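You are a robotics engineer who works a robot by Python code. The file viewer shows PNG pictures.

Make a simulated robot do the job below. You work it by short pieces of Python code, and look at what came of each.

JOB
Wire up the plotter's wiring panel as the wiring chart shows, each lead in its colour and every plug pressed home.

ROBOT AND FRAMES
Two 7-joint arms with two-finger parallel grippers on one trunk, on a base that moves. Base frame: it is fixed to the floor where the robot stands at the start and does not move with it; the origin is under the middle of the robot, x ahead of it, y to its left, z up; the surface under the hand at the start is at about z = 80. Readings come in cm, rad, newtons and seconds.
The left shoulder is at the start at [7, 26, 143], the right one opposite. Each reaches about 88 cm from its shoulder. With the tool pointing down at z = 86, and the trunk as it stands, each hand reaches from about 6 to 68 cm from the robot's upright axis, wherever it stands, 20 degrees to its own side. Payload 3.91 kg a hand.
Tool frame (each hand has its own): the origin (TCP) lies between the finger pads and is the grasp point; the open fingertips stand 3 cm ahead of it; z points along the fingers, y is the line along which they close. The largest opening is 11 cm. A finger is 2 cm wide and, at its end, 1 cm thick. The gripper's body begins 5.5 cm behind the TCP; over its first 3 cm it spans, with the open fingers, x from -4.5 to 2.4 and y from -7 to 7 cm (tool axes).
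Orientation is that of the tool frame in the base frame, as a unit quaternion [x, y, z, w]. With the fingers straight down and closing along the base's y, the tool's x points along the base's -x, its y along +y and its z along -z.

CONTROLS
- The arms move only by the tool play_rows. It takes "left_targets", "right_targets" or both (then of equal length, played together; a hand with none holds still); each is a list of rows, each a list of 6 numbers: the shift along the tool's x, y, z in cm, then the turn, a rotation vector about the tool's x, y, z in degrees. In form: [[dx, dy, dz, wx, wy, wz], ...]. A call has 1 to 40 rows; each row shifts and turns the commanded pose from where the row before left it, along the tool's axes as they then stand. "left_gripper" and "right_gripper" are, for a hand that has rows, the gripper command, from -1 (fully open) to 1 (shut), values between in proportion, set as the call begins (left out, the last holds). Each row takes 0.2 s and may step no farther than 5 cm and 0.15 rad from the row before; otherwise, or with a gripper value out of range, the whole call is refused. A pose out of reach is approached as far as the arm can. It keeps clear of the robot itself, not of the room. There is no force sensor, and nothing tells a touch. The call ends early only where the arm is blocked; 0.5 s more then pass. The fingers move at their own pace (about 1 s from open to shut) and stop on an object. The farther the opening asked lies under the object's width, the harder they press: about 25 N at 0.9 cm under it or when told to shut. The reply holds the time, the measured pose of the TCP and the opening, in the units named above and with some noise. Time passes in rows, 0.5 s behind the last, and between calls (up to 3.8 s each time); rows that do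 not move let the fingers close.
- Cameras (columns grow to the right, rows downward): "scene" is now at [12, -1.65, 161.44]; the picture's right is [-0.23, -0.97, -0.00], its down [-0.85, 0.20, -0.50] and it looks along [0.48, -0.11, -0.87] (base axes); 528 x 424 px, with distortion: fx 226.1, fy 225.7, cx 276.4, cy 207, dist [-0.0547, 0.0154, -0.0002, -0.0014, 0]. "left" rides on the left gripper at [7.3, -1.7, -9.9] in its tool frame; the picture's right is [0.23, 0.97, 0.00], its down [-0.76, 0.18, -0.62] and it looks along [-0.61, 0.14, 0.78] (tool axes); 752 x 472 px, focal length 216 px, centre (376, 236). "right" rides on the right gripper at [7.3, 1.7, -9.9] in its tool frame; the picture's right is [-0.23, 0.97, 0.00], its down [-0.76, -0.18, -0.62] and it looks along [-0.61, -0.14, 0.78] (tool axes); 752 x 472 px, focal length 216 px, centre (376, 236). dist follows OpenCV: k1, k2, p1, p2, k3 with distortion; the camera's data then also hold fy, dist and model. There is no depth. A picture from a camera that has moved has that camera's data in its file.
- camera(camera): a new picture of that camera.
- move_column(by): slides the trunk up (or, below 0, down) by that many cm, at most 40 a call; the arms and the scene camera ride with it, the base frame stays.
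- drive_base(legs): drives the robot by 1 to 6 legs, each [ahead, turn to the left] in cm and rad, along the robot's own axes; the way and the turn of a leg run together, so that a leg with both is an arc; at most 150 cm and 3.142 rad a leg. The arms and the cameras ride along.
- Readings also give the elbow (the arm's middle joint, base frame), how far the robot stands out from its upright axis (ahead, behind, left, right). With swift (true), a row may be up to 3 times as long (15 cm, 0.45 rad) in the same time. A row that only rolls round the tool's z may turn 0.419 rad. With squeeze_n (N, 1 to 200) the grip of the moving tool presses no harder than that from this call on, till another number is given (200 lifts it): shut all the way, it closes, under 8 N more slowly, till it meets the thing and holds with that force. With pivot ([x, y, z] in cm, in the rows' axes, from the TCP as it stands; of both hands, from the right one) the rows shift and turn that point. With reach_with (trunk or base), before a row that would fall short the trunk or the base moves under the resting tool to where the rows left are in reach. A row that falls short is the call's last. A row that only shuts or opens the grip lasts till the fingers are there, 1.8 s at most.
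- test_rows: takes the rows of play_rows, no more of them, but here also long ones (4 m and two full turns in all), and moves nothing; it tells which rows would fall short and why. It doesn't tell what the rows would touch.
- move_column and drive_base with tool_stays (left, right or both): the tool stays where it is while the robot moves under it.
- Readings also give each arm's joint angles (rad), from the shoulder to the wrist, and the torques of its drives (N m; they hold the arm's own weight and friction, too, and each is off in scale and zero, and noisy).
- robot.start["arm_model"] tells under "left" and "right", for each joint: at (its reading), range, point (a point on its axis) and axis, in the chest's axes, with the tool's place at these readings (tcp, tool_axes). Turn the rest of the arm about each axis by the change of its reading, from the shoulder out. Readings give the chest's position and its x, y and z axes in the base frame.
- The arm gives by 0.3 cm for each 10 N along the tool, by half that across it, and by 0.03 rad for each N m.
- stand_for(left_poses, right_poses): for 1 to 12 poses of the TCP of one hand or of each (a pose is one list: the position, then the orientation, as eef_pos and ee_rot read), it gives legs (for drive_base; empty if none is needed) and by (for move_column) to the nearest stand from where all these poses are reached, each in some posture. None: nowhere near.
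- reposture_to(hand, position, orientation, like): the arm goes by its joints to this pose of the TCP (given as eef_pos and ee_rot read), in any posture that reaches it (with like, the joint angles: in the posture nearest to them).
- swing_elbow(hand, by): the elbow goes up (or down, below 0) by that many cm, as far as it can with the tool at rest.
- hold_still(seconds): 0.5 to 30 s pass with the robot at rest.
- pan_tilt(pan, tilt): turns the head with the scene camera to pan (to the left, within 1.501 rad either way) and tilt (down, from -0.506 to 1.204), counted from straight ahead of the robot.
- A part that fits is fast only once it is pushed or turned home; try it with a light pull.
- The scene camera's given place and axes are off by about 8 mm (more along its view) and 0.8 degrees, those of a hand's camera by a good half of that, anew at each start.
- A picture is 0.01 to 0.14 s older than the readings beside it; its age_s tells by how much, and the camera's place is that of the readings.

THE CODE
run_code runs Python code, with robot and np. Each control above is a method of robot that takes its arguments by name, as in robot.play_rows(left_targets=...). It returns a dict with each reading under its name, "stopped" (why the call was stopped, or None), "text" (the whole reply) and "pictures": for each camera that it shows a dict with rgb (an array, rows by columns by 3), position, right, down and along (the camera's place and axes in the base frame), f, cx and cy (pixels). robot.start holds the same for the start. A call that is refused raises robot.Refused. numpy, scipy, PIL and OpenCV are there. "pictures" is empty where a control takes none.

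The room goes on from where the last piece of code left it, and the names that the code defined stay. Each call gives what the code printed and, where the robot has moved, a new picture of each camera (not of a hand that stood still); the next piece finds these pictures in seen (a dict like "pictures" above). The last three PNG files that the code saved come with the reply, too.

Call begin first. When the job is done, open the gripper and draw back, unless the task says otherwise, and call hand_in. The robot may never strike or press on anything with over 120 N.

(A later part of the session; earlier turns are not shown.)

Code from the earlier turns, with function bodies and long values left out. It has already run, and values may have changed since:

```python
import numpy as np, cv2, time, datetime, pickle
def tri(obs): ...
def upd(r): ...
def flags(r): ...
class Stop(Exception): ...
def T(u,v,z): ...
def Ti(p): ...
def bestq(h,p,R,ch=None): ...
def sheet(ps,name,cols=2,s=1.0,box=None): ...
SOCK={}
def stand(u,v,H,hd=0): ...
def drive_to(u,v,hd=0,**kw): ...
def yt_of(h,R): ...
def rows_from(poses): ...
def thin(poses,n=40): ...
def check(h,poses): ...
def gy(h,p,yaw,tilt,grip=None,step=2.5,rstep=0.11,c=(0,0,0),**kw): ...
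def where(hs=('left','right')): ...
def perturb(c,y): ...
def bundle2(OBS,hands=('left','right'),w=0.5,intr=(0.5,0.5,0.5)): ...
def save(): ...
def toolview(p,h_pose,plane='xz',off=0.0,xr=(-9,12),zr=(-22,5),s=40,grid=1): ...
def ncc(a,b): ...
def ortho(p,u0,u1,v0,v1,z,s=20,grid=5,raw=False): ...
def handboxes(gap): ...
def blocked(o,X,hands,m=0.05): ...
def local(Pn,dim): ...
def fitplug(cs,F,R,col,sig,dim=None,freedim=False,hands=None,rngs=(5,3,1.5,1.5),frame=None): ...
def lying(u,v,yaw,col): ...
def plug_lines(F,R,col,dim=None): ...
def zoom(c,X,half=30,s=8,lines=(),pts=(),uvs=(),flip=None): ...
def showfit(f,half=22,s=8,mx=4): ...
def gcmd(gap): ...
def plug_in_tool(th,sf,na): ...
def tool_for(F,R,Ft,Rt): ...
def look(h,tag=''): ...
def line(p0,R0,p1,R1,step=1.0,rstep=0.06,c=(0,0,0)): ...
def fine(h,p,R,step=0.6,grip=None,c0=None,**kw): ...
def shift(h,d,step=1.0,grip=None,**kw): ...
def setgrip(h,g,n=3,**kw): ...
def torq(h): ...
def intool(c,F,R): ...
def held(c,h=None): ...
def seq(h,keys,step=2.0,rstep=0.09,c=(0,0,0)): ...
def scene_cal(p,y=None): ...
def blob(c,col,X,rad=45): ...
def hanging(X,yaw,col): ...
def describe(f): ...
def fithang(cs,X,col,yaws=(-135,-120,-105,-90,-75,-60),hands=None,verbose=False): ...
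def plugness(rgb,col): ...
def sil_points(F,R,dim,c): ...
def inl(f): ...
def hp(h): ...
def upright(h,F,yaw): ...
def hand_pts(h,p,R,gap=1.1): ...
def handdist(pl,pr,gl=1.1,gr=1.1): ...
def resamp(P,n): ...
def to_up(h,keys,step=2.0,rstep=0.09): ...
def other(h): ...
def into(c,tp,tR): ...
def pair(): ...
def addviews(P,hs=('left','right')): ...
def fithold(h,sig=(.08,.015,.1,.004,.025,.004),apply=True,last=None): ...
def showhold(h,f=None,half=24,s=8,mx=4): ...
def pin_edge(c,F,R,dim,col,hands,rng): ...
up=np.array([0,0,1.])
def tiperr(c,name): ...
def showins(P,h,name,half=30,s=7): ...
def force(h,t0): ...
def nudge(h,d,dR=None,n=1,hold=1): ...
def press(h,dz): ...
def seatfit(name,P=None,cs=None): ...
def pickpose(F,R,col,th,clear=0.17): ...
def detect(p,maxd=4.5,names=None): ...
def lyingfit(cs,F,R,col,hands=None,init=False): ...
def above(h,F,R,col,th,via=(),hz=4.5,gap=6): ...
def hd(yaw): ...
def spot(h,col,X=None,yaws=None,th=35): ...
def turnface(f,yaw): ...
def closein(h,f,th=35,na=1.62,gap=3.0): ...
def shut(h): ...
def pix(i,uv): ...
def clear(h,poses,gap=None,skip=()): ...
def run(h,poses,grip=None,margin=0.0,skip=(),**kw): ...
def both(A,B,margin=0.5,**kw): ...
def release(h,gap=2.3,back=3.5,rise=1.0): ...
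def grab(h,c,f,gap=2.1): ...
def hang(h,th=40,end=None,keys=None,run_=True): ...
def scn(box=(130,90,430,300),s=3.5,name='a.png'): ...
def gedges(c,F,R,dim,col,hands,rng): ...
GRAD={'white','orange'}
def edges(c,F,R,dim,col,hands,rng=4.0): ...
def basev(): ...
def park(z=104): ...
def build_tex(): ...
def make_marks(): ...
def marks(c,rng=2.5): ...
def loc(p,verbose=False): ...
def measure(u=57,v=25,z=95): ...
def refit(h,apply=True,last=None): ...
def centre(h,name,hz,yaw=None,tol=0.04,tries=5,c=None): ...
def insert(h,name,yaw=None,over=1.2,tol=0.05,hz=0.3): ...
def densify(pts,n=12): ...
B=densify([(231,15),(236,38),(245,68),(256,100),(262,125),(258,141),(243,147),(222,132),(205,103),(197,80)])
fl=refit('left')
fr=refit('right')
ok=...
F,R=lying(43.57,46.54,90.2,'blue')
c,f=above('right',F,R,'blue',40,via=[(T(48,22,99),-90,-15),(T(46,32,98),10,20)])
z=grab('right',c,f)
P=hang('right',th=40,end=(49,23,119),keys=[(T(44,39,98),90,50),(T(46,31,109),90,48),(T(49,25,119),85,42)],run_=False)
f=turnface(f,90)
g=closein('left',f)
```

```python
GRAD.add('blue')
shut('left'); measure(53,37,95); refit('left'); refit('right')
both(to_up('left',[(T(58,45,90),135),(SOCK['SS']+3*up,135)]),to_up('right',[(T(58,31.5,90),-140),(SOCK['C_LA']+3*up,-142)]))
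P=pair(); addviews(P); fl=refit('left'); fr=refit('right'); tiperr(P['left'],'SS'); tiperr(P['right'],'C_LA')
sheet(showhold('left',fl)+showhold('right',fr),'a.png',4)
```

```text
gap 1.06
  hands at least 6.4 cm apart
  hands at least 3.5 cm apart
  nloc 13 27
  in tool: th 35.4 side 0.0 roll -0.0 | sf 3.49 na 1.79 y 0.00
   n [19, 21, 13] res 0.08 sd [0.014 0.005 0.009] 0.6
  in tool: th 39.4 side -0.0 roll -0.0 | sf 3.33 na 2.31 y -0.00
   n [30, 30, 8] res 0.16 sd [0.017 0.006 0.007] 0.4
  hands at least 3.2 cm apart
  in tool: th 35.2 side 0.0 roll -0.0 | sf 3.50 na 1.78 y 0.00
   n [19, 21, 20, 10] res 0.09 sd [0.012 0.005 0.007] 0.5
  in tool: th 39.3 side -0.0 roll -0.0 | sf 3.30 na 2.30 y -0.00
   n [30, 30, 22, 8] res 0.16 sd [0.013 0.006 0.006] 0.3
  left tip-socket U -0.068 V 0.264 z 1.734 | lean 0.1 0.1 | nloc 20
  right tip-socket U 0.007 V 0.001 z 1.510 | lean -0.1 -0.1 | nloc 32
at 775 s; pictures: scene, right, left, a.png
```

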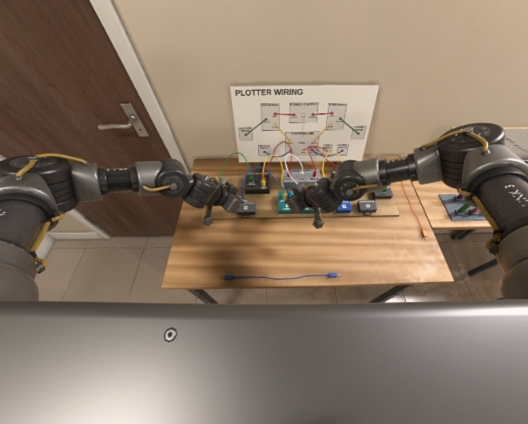

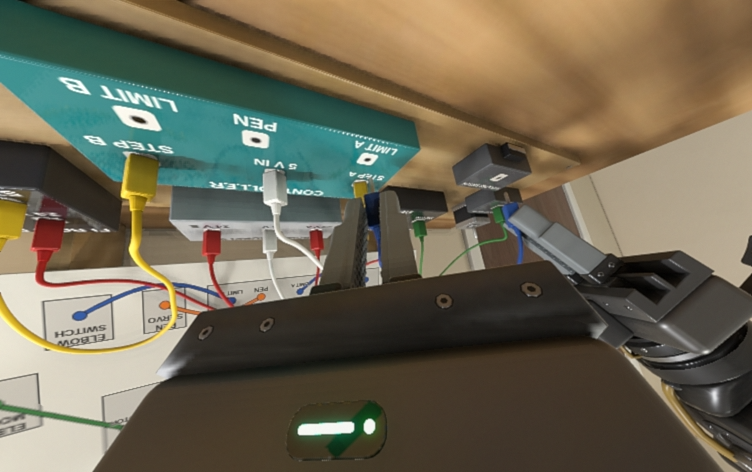

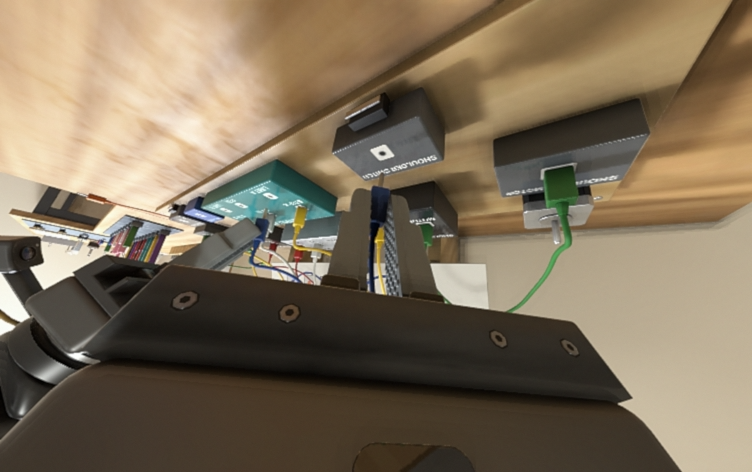

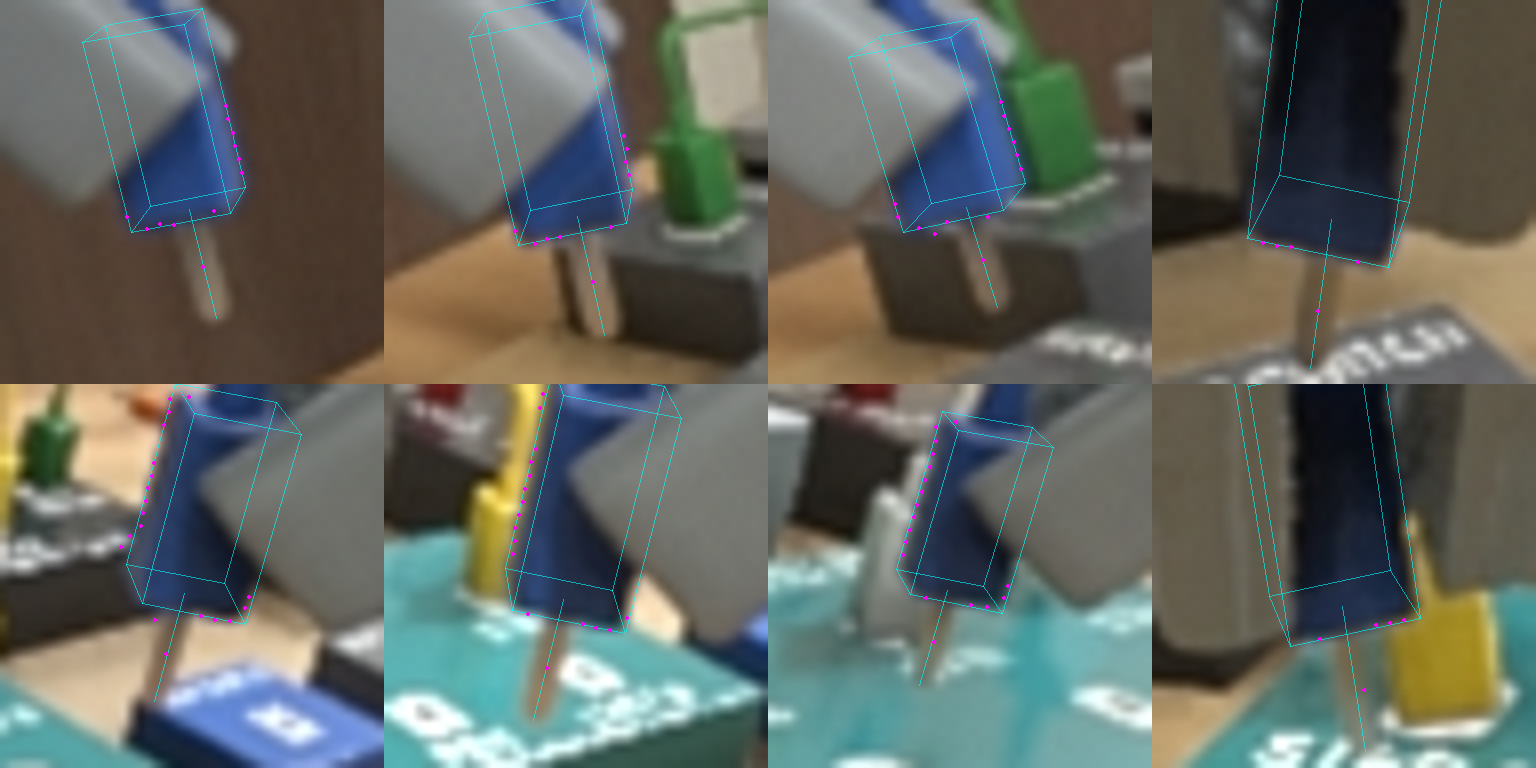

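```python
def finish(h1,n1,h2,n2):
    ok=insert(h1,n1); print(ok); P=pair(); z=showins(P,h1,n1,24,8)[1:]
    if ok:
        release(h1); z+=seatfit(n1)[:1]
        ok=insert(h2,n2); print(ok); P=pair(); z+=showins(P,h2,n2,24,8)[1:]
        if ok: release(h2); z+=seatfit(n2)[:1]; shift('left',(-6,5,9),1.5); shift('right',(-6,-5,9),1.5)
    sheet(z,'b.png',4); return ok
finish('left','SS','right','C_LA'); scn((190,110,410,250),5)
```

```text
left tip-socket U -0.068 V 0.265 z 1.734 | lean 0.1 0.1 | nloc 20
  left tip-socket U 0.051 V -0.107 z 0.250 | lean 0.1 0.1 | nloc 21
  left tip-socket U 0.066 V 0.020 z 0.322 | lean 0.1 0.1 | nloc 21
  left tip-socket U -0.003 V 0.002 z 0.297 | lean 0.1 0.0 | nloc 20
  cmd -0.55 [-1.5  1.7  5. ]  left tip-socket U 0.008 V -0.018 z -0.429 | lean 0.2 -0.0 | nloc 17
  cmd -1.97 [-2.6  2.2 14.2]  left tip-socket U 0.020 V -0.042 z -1.369 | lean 0.6 -0.3 | nloc 8
  cmd -2.62 [-2.9  3.8 24.7]  left tip-socket U 0.075 V -0.098 z -1.411 | lean 1.1 -0.7 | nloc 8
True
  unloaded [-1.6  0.9  2.7]
  SS face above socket 0.098 +- 0.018 [27, 27]
  right tip-socket U -0.010 V 0.023 z 1.462 | lean -0.1 -0.1 | nloc 27
  right tip-socket U -0.038 V -0.099 z 0.251 | lean -0.1 -0.1 | nloc 24
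  right tip-socket U -0.001 V 0.010 z 0.330 | lean -0.1 -0.1 | nloc 26
  cmd -0.55 [1.3 1.3 1.9]  right tip-socket U 0.005 V 0.021 z -0.400 | lean 0.1 -0.0 | nloc 23
  cmd -1.97 [2.8 2.4 7. ]  right tip-socket U -0.029 V 0.025 z -1.355 | lean 0.5 0.3 | nloc 11
  cmd -2.62 [ 5.9  4.3 15.3]  right tip-socket U 0.057 V 0.049 z -1.395 | lean 1.3 0.7 | nloc 14
True
  unloaded [ 2.4  1.6 -2.8]
  C_LA face above socket 0.093 +- 0.025 [21, 32]
at 797 s; pictures: scene, right, left, b.png, a.png
```

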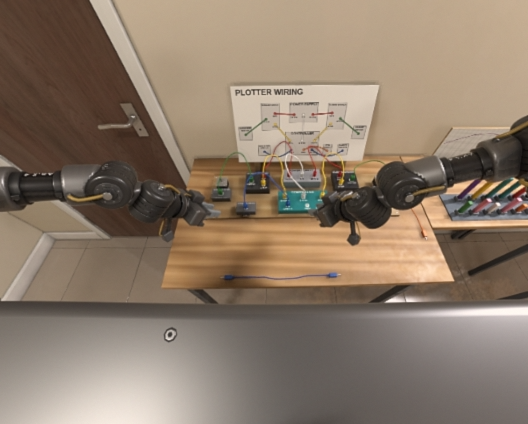

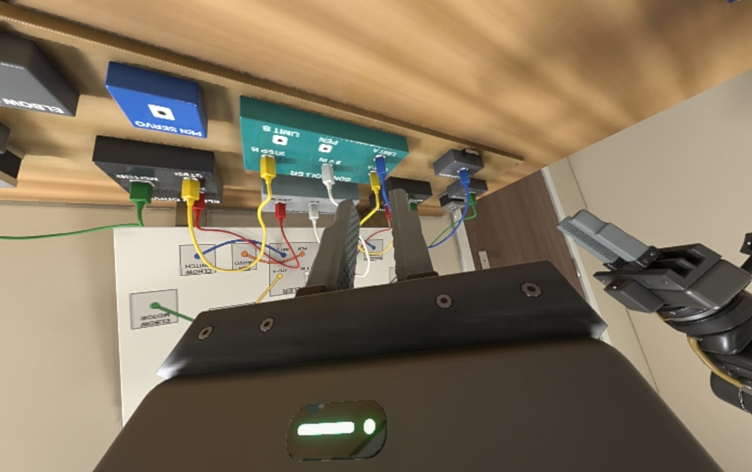

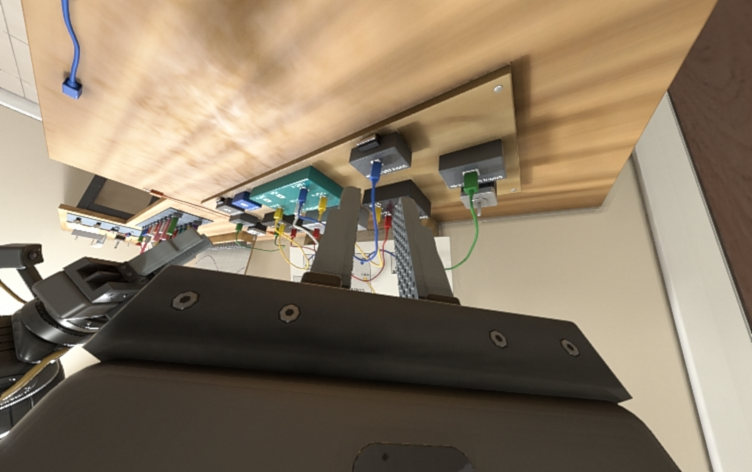

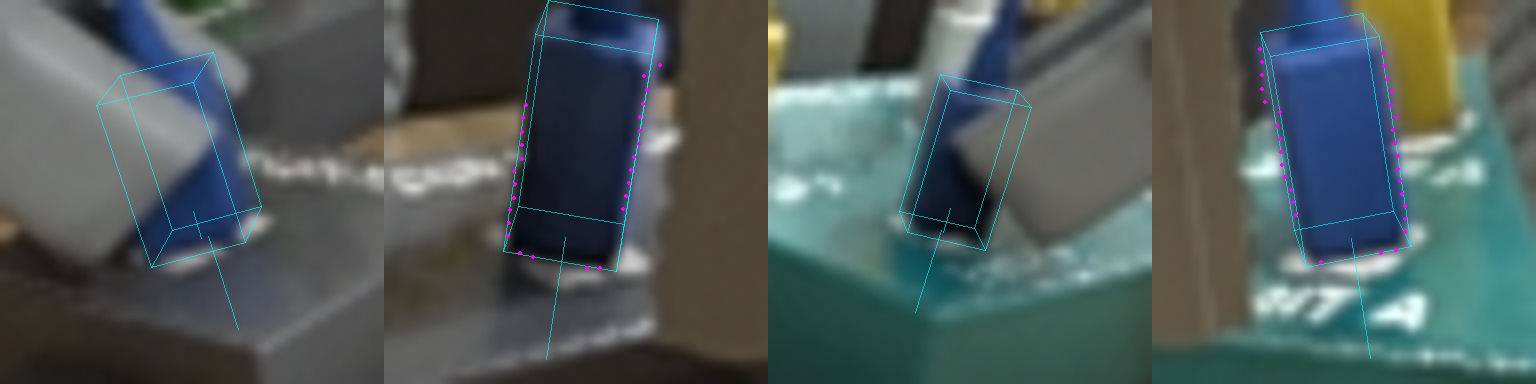

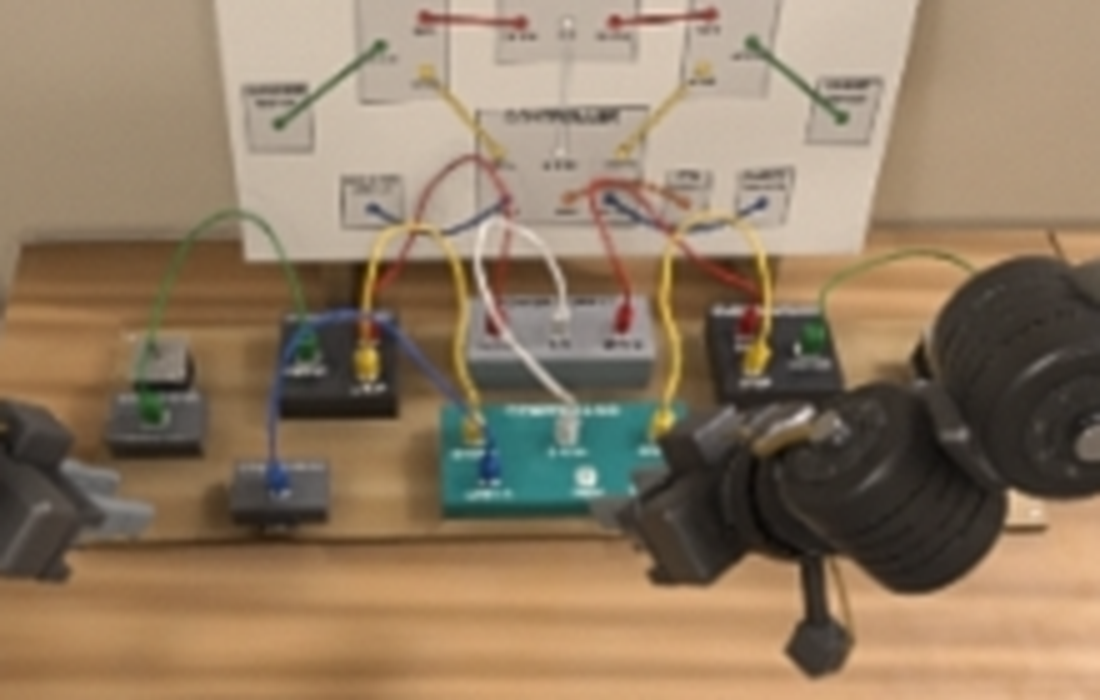

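```python
park(); r=drive_to(4,13)
F,R=lying(37.17,16.36,-90.2,'blue')
c,f=above('left',F,R,'blue',40,via=[(T(47,24,98),0,20),(T(42,21,94),-70,42)])
z=showfit(f); z.append(grab('left',c,f))
P=hang('left',th=40,end=(48,25,119),keys=[(T(39.5,23,98),-90,50),(T(44,30,109),-90,48),(T(48,34,119),-85,42)],run_=False); print(check('left',P),clear('left',P))
sheet(z,'b.png')
```

```text
legs [[0, -1.5730435632503055], [22.48866241037336, 0], [0, 1.585201908755712]]
base [ 4.338 12.998] -1.2695796784524553 None []
  lying F [37.35 16.3  80.57] yaw -89.6 [33] res 0.16
 fine left err [-0.137  0.104 -0.014] 0.12 deg nloc 0
  refit [-0.07  0.13] [37] 0.09
 fine left err [-0.098 -0.016  0.037] 0.17 deg nloc 0
  refit [0.04 0.01] [39] 0.16
  in tool: th 40.1 side 0.0 roll 0.0 | sf 3.31 na 2.41 y -0.08
  gap 1.09
(True, 'every row is in reach') (3.19, 'table', 0)
at 824 s; pictures: scene, right, left, b.png
```

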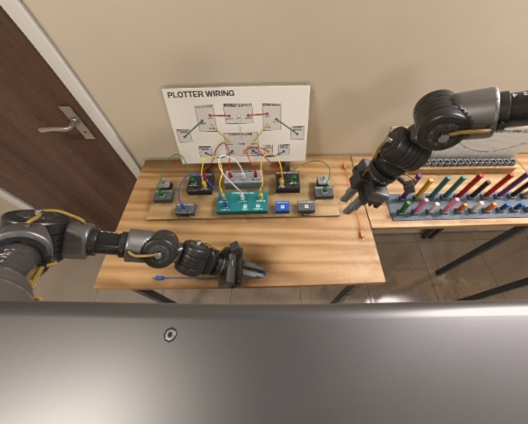

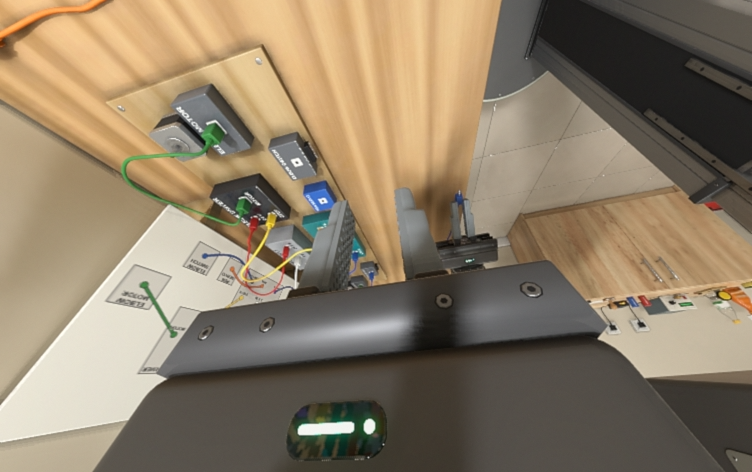

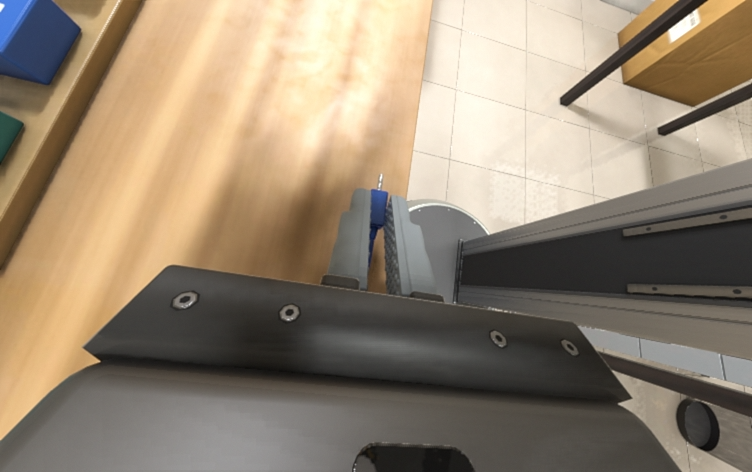

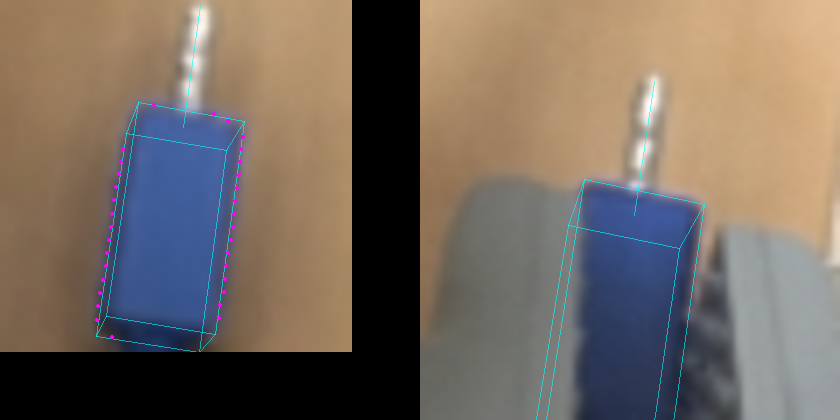

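```python
run('left',P); upd(robot.hold_still(seconds=2))
f=spot('right','blue'); f=turnface(f,-90); describe(f)
g=closein('right',f); sheet(showfit(g,28,7),'a.png',4)
```

```text
hanging at [49.4  19.52 90.98] [0.8 0.7]
  F [49.37 19.59 89.66] lean U -0.4 V 1.6 face yaw -89.6 n [42, 35] res 0.09 sd [0.02 0.01 0.02] [1.1 0.8 0.6]
  F [49.37 19.59 89.66] lean U -0.4 V 1.6 face yaw -89.6 n [42, 35] res 0.09 sd [0.02 0.01 0.02] [1.1 0.8 0.6]
  F [49.37 19.58 89.67] lean U -0.3 V 1.5 face yaw -89.2 n [42, 35, 45] res 0.09 sd [0.02 0.01 0.02] [0.7 0.8 0.3]
 fine right err [0.017 0.002 0.152] 0.34 deg nloc 20
  F [49.36 19.58 89.66] lean U -0.1 V 1.9 face yaw -88.2 n [42, 35, 45, 49] res 0.09 sd [0.01 0.01 0.02] [0.5 0.8 0.3]
  in tool: th 34.3 side -0.0 roll 1.0 | sf 3.64 na 1.65 y 0.03
at 849 s; pictures: scene, right, left, a.png
```

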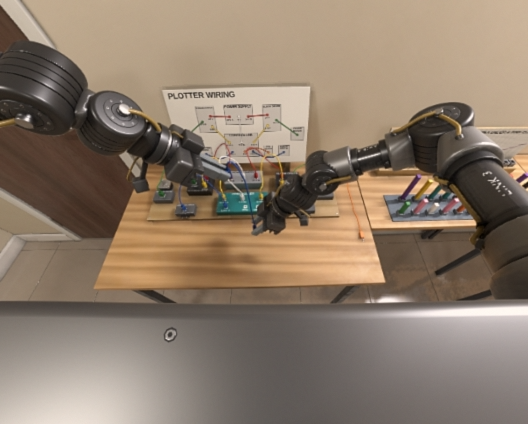

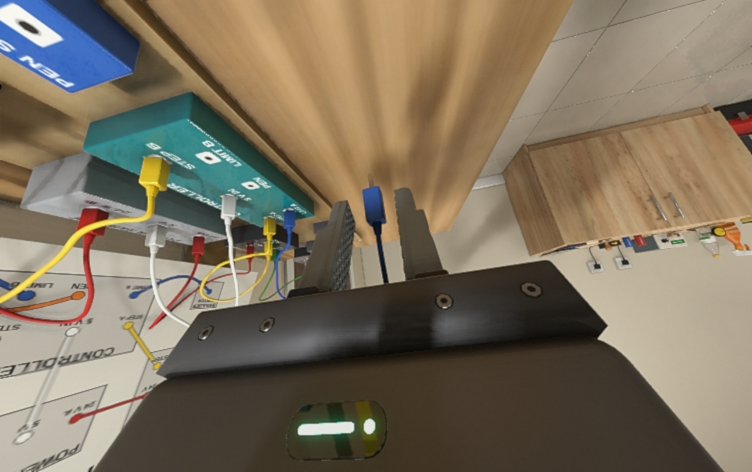

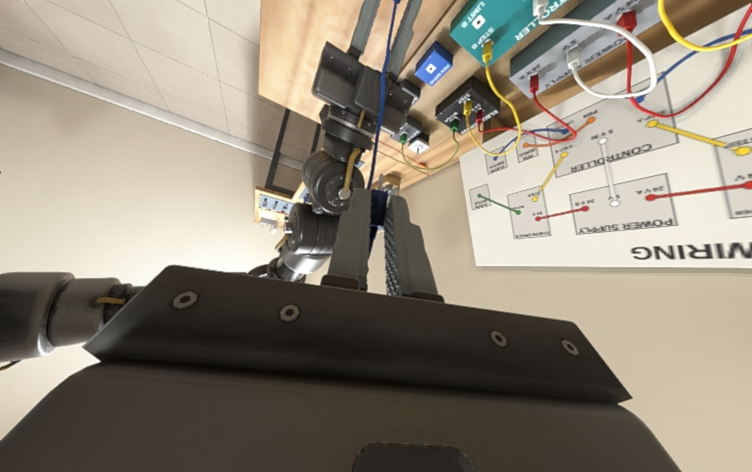

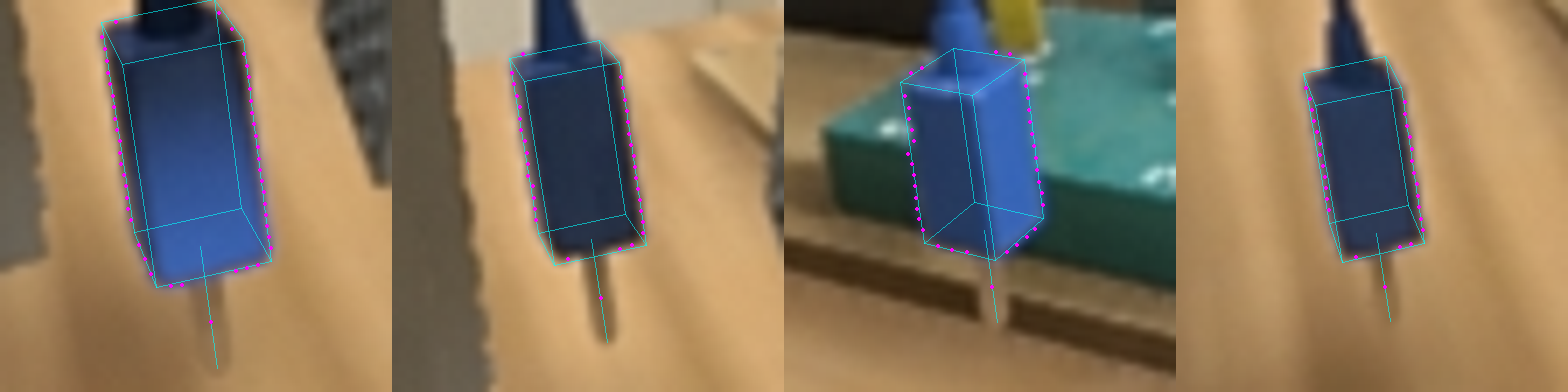

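```python
shut('right'); measure(53,11,95); refit('left'); refit('right')
both(to_up('left',[(T(58,18,90),145),(SOCK['C_LB']+3*up,150)]),to_up('right',[(T(58,3,90),-135),(SOCK['ES']+3*up,-135)]))
P=pair(); addviews(P); fl=refit('left'); fr=refit('right'); tiperr(P['left'],'C_LB'); tiperr(P['right'],'ES')
sheet(showhold('left',fl)+showhold('right',fr),'a.png',4)
```

```text
gap 1.07
  hands at least 6.7 cm apart
  hands at least 3.6 cm apart
  nloc 27 15
  in tool: th 41.3 side -0.0 roll 0.0 | sf 3.25 na 2.41 y -0.00
   n [32, 22, 16] res 0.14 sd [0.014 0.005 0.008] 0.4
  in tool: th 34.0 side -0.0 roll -0.0 | sf 3.51 na 1.38 y -0.00
   n [20, 19, 14] res 0.19 sd [0.014 0.005 0.011] 0.7
  hands at least 3.7 cm apart
  in tool: th 41.3 side 0.0 roll 0.0 | sf 3.24 na 2.42 y 0.00
   n [32, 23, 18, 11] res 0.15 sd [0.013 0.005 0.007] 0.4
  in tool: th 33.8 side -0.0 roll -0.0 | sf 3.52 na 1.36 y -0.00
   n [19, 19, 20, 18] res 0.15 sd [0.012 0.005 0.008] 0.6
  left tip-socket U -0.103 V -0.091 z 1.871 | lean 0.1 0.3 | nloc 35
  right tip-socket U -0.195 V 0.031 z 1.663 | lean 0.2 0.4 | nloc 22
at 858 s; pictures: scene, right, left, a.png
```

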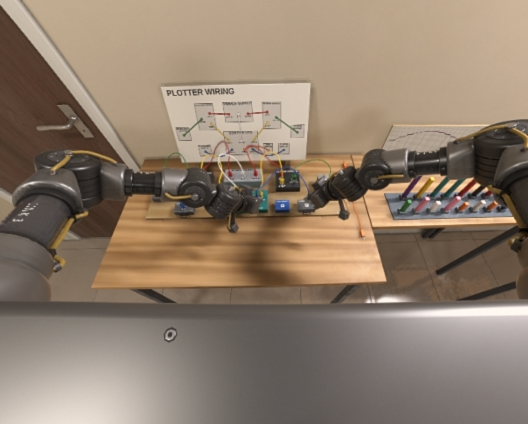

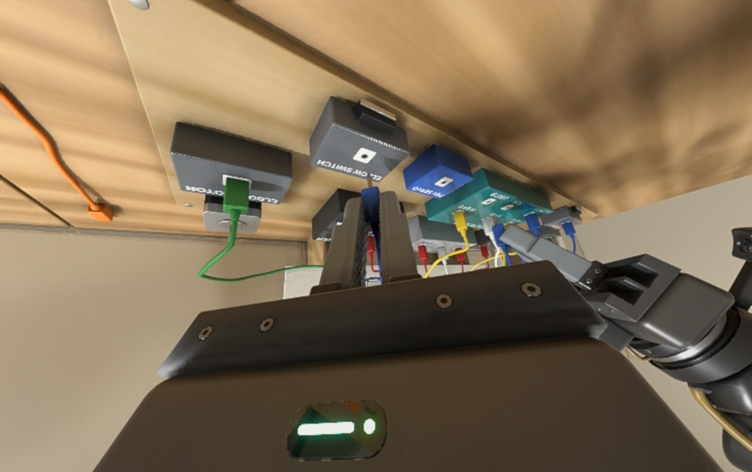

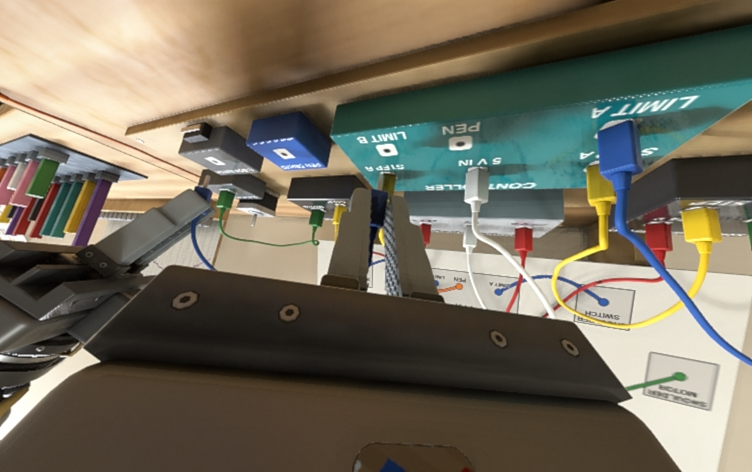

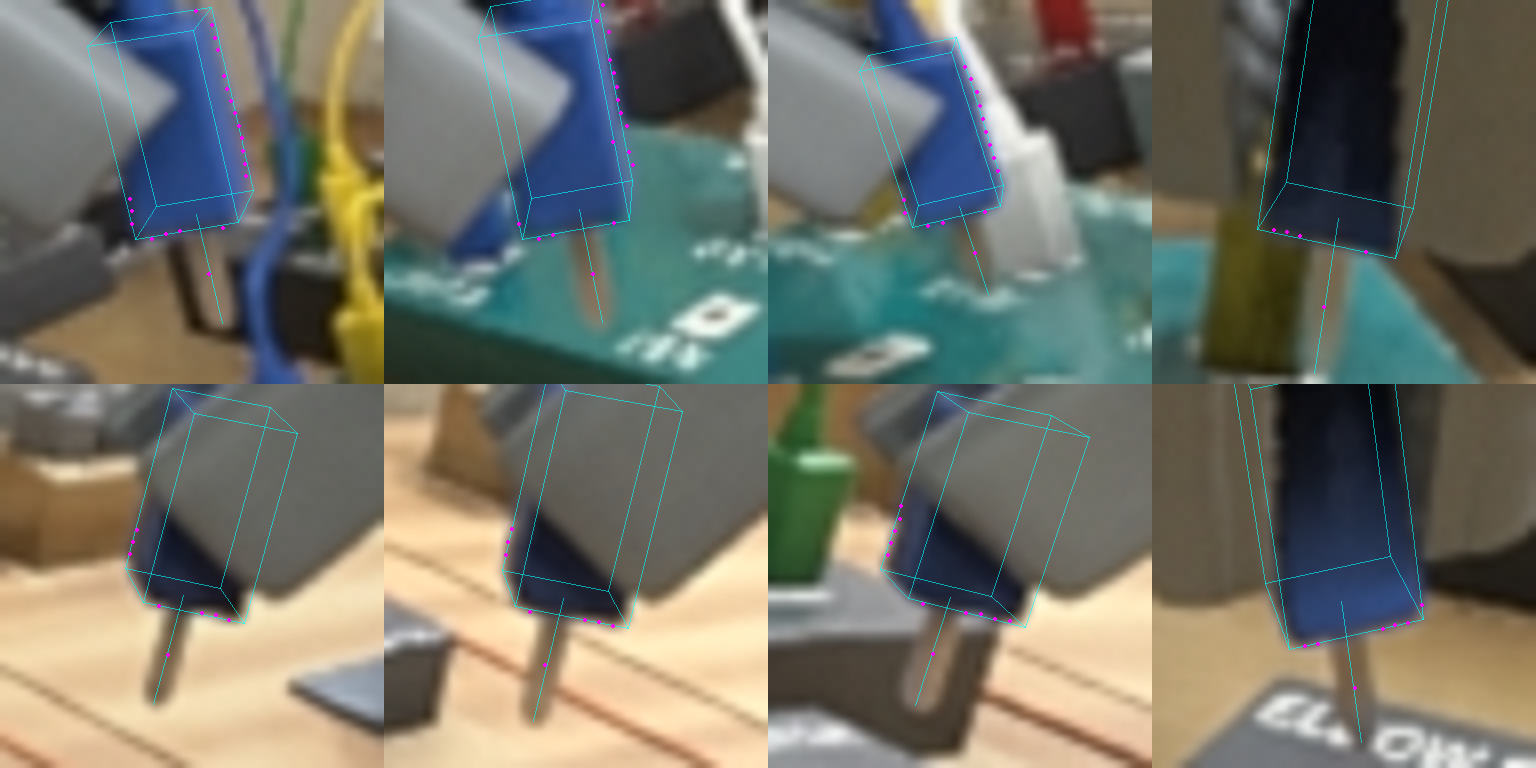

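```python
finish('left','C_LB','right','ES'); scn((150,110,370,250),5)
```

```text
left tip-socket U -0.103 V -0.091 z 1.871 | lean 0.1 0.3 | nloc 35
  left tip-socket U -0.057 V 0.021 z 0.259 | lean 0.1 0.2 | nloc 29
  left tip-socket U -0.038 V 0.046 z 0.238 | lean 0.1 0.3 | nloc 29
  left tip-socket U -0.023 V -0.071 z 0.213 | lean 0.1 0.3 | nloc 29
  left tip-socket U -0.013 V -0.070 z 0.292 | lean 0.1 0.3 | nloc 31
  left tip-socket U 0.049 V 0.030 z 0.348 | lean 0.1 0.3 | nloc 29
  cmd -0.55 [-1.2  1.1  4.9]  left tip-socket U -0.021 V 0.011 z -0.421 | lean 0.3 0.2 | nloc 24
  cmd -1.97 [-0.5  1.4 11.6]  left tip-socket U -0.021 V 0.007 z -1.356 | lean 0.7 -0.0 | nloc 13
  cmd -2.62 [-0.3  2.7 21.2]  left tip-socket U 0.024 V -0.015 z -1.367 | lean 1.4 -0.4 | nloc 11
True
  unloaded [-0.6 -1.9  1.5]
  C_LB face above socket 0.097 +- 0.021 [33, 22]
  right tip-socket U -0.223 V 0.121 z 1.655 | lean 0.2 0.4 | nloc 20
  right tip-socket U 0.107 V -0.132 z 0.272 | lean -0.4 -0.1 | nloc 17
  right tip-socket U 0.035 V -0.046 z 0.290 | lean -0.3 -0.2 | nloc 17
  right tip-socket U 0.041 V -0.061 z 0.361 | lean -0.3 -0.1 | nloc 19
  right tip-socket U 0.082 V 0.051 z 0.337 | lean -0.4 -0.2 | nloc 19
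  right tip-socket U -0.014 V -0.060 z 0.209 | lean -0.4 -0.1 | nloc 17
  cmd -0.55 [ 0.3 -0.1  1.7]  right tip-socket U -0.005 V 0.030 z -0.389 | lean -0.2 -0.1 | nloc 15
  cmd -1.97 [-1.1 -2.8 11.8]  right tip-socket U -0.023 V 0.004 z -1.339 | lean 0.1 0.1 | nloc 12
  cmd -2.62 [ 2.3 -0.3 17.4]  right tip-socket U 0.016 V 0.034 z -1.373 | lean 0.7 0.3 | nloc 8
True
  unloaded [ 1.2  1.1 -3.5]
  ES face above socket 0.097 +- 0.019 [26, 23]
  (off by 0.52 cm 0.00 deg) [-0.204 -0.442 -0.17 ]
at 884 s; pictures: scene, right, left, b.png, a.png
```

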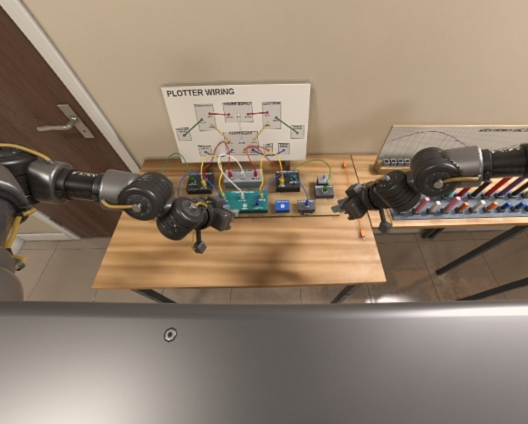

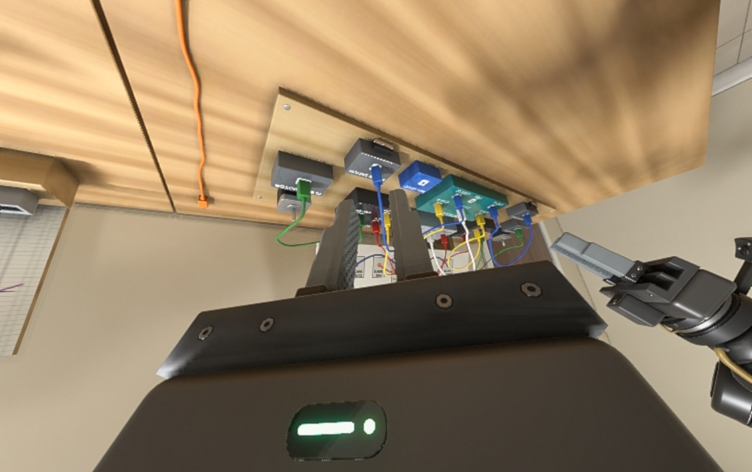

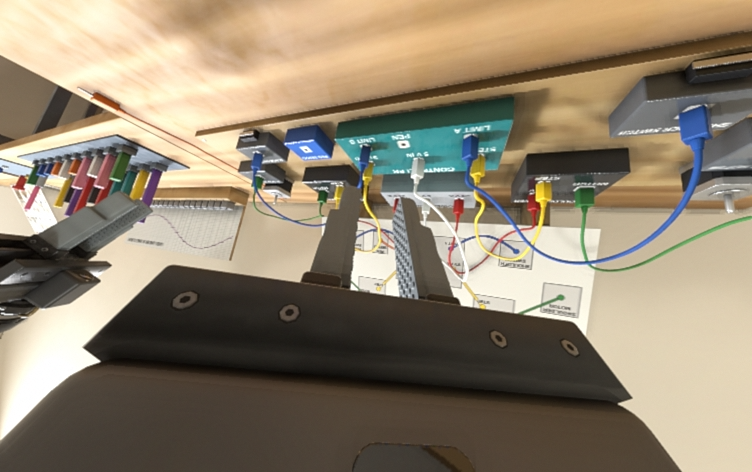

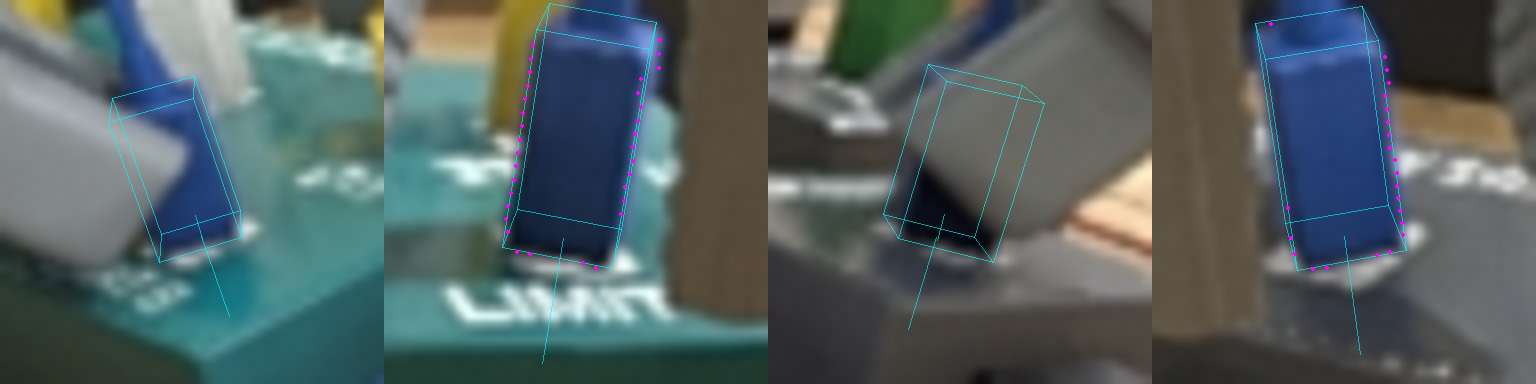

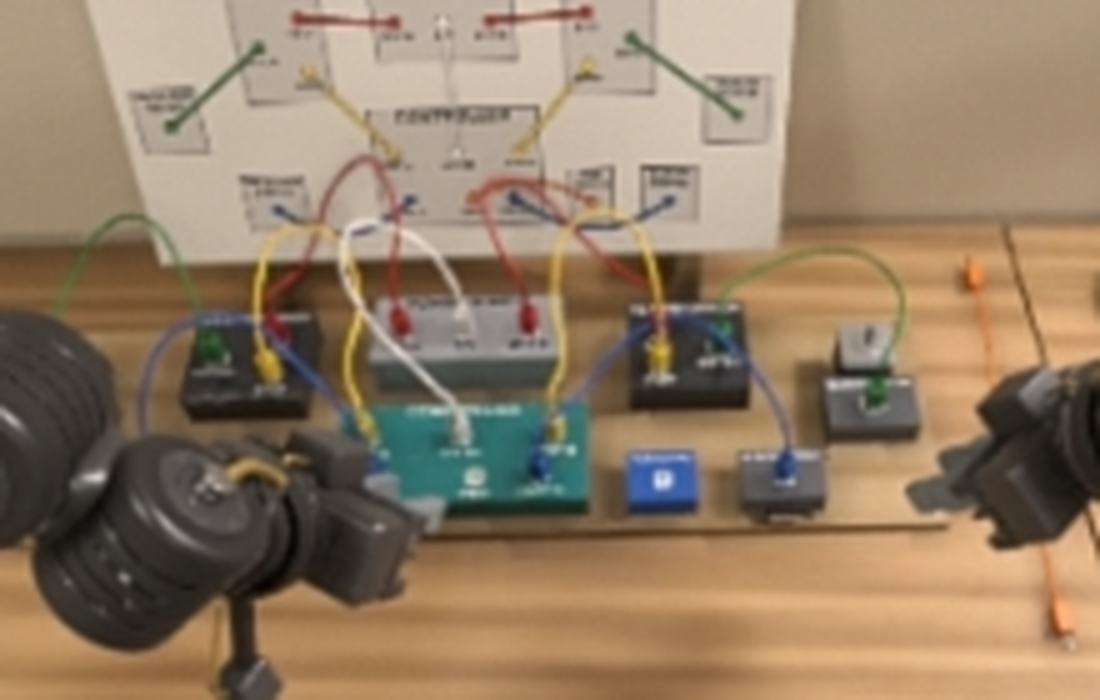

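```python
gy('left',T(50,38,99),110,-30)
F,R=lying(85.8,-18.3,-1.5,'orange'); pg,Rg,_,_=pickpose(F,R,'orange',40)
via=[(T(55,-16,99),-80,-10),(T(62,-19,97),-10,35)]
Pp=seq('right',via+[(pg+8*up,-1.5,50),(pg,-1.5,50)]); print(check('right',Pp),clear('right',Pp,2.1))
print([round(bestq('right',pg,Rg,stand(4.3,13,H))[1],2) for H in (133,129,125)])
```

```text
(True, 'every row is in reach') (0.11, 'table', 44)
[np.float64(0.27), np.float64(0.56), np.float64(0.69)]
at 886 s; pictures: scene, left
```

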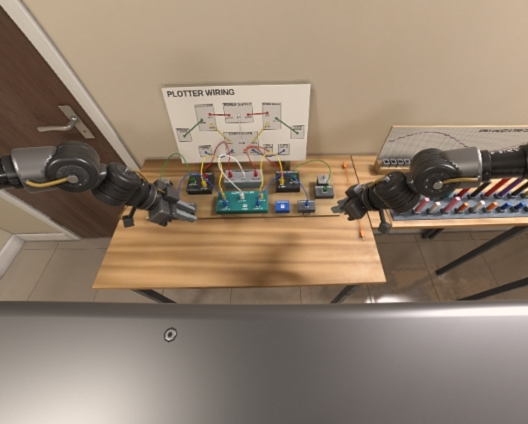

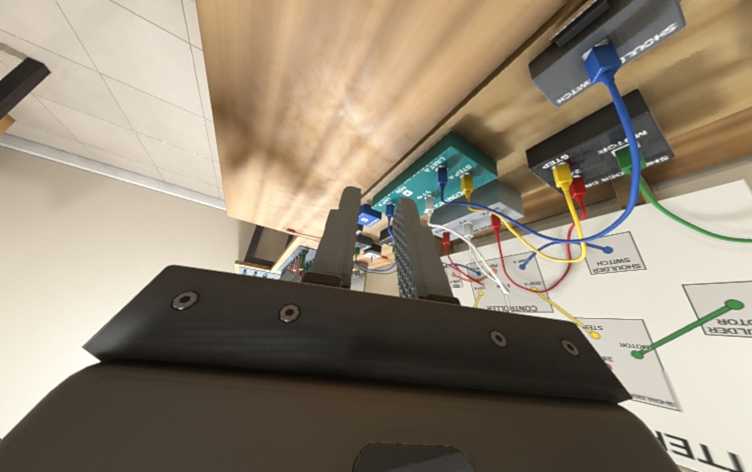

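```python
r=upd(robot.move_column(by=-3,tool_stays='both')); print(flags(r),r['chest position'])
c,f=above('right',F,R,'orange',40,via=via); where(); sheet(showfit(f),'b.png')
```

```text
[] [9.22, 10.15, 129.43]
  lying F [ 85.87 -18.24  80.57] yaw 0.3 [30] res 0.12
left [50.14 38.23 99.17] [109.9 -30. ] gap 2.3 q [ 1.64  1.04 -1.96  2.14 -0.75 -0.06  1.38] elbow [ 34.  69. 129.]
right [ 82.47 -18.33  87.47] [-1.7 49.8] gap 5.99 q [ 1.33  0.39 -2.13  0.9  -0.21 -0.33 -0.97] elbow [ 45. -26. 119.]
at 894 s; pictures: scene, right, b.png
```

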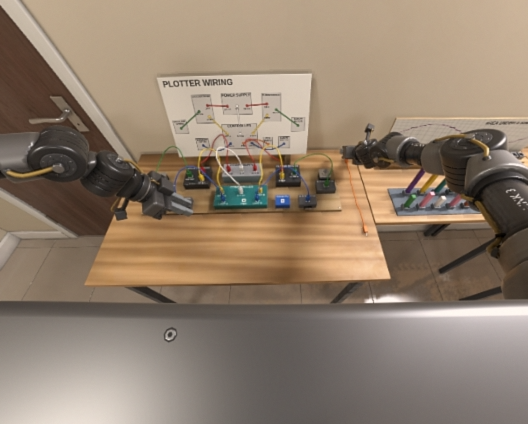

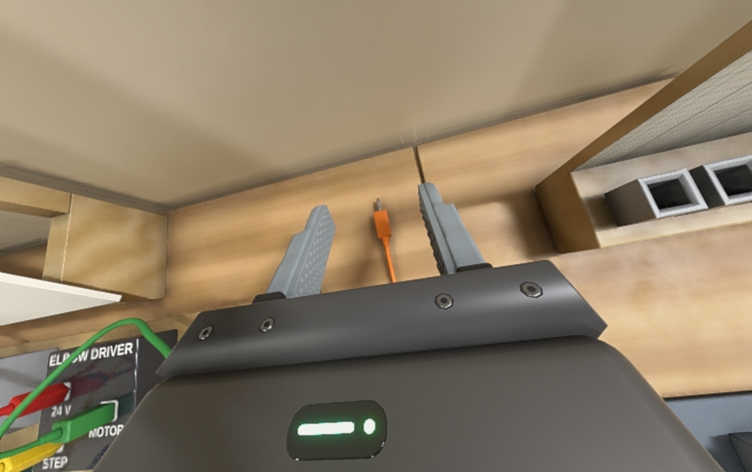

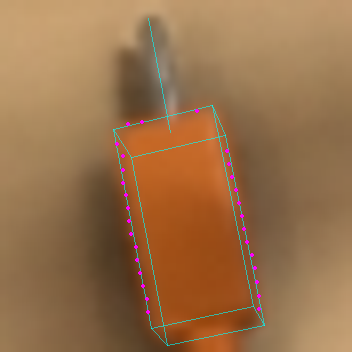

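```python
z=grab('right',c,f)
P=hang('right',th=40,end=(48,2,118),keys=[(T(77,-18,97),0,47),(T(68,-18,108),0,38),(T(58,-16,119),0,18)],run_=False); print(check('right',P),clear('right',P))
run('right',P); upd(robot.hold_still(seconds=2))
f=spot('left','orange'); f=turnface(f,90); describe(f); sheet([z]+showfit(f,28,7),'a.png',4)
```

```text
fine right err [-0.015 -0.036 -0.099] 0.47 deg nloc 0
  refit [-0.01  0.01] [24] 0.2
 fine right err [ 0.106 -0.046  0.045] 0.07 deg nloc 1
  refit [0.06 0.09] [35] 0.26
  in tool: th 39.9 side 0.2 roll -0.0 | sf 3.23 na 2.41 y 0.04
  gap 1.11
(True, 'every row is in reach') (3.1, 'bench', 0)
  hanging at [49.47  7.49 89.69] [0.4 0.4]
  F [49.45  7.5  88.83] lean U 0.5 V -3.1 face yaw 83.3 n [46, 42] res 0.11 sd [0.02 0.01 0.01] [1.2 0.6 0.6]
  F [49.45  7.5  88.83] lean U 0.5 V -3.1 face yaw 83.3 n [46, 42] res 0.11 sd [0.02 0.01 0.01] [1.2 0.6 0.6]
at 919 s; pictures: scene, right, left, a.png
```

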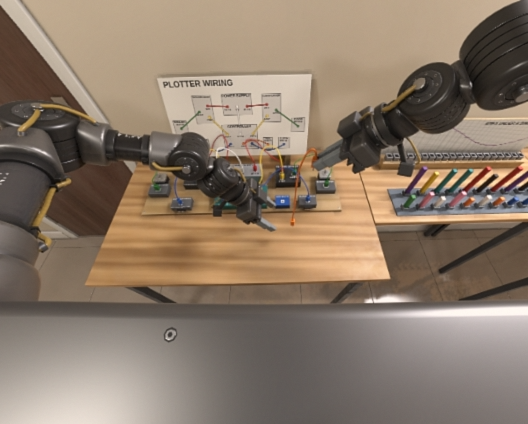

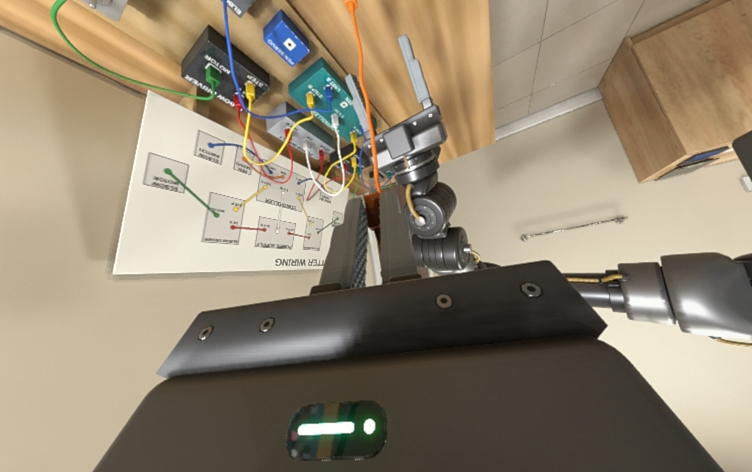

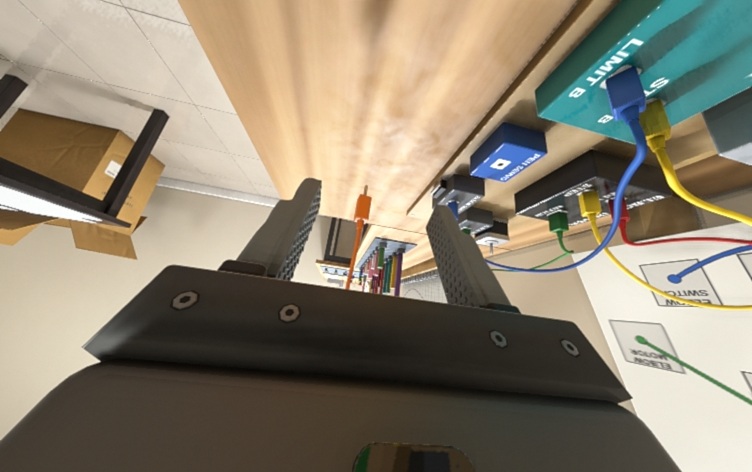

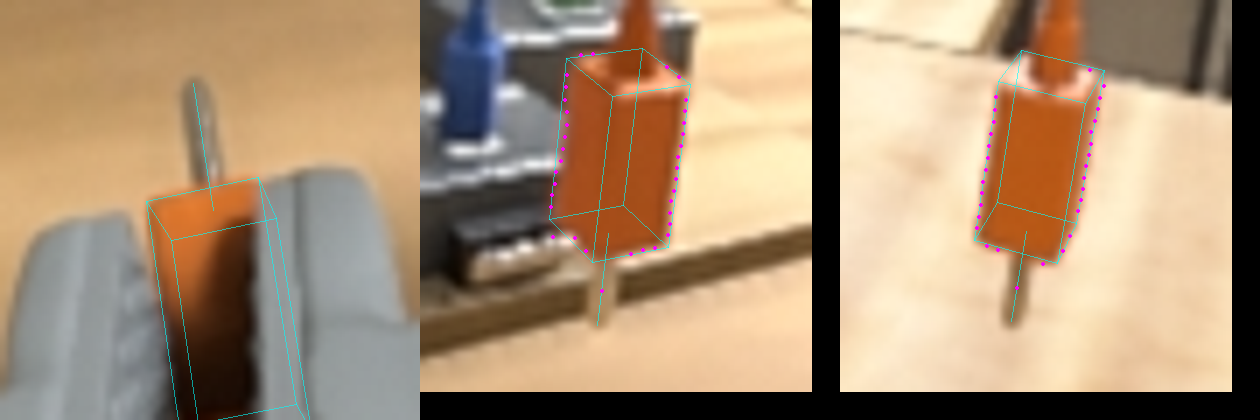

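```python
P=pair()
B=densify([(226,8),(229,50),(238,88),(253,112),(275,117),(300,115),(322,113),(330,104)])
for uv in [(617,195),(612,230),(590,258),(545,270),(495,266)]:
    res=sorted([(round(sum(e),1),Ti(X).round(1).tolist()) for X,e in (tri([(P['left'],uv),(P['right'],b)]) for b in B)])[:2]; print(uv,res)
g=closein('left',f)
if abs(g['y'])>0.3: raise Stop('off centre')
shut('left'); measure(52,15,95); fl=refit('left'); fr=refit('right')
sheet(showhold('left',fl)+showhold('right',fr),'a.png',3)
```

```text
(617, 195) [(0.4, [63.9, 16.9, 90.0]), (0.7, [63.7, 17.0, 90.1])]
(612, 230) [(0.3, [68.4, 13.5, 90.4]), (0.3, [72.9, 10.7, 88.6])]
(590, 258) [(4.1, [68.3, 11.6, 92.1]), (4.3, [68.5, 11.5, 92.0])]
(545, 270) [(0.0, [63.6, 12.0, 94.0]), (0.7, [63.4, 12.2, 94.0])]
(495, 266) [(0.1, [58.4, 13.2, 94.7]), (1.2, [58.4, 13.2, 94.7])]
  F [49.45  7.5  88.8 ] lean U 0.3 V -2.8 face yaw 83.6 n [47, 42, 47] res 0.12 sd [0.02 0.01 0.01] [0.8 0.6 0.3]
 fine left err [ 0.071 -0.031  0.013] 0.31 deg nloc 7
  F [49.44  7.5  88.77] lean U 0.5 V -3.5 face yaw 83.2 n [46, 42, 46, 62] res 0.14 sd [0.01 0.   0.01] [0.5 0.6 0.2]
  in tool: th 34.5 side 0.5 roll -0.6 | sf 3.52 na 1.62 y -0.08
  gap 1.11
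  hands at least 6.7 cm apart
  hands at least 3.5 cm apart
  nloc 17 13
  in tool: th 35.1 side -0.0 roll -0.0 | sf 3.53 na 1.56 y -0.00
   n [18, 12, 14] res 0.26 sd [0.015 0.005 0.013] 0.9
  in tool: th 40.1 side -0.0 roll -0.0 | sf 3.21 na 2.39 y -0.00
   n [31, 27, 10] res 0.20 sd [0.013 0.006 0.007] 0.4
at 927 s; pictures: scene, right, left, a.png
```

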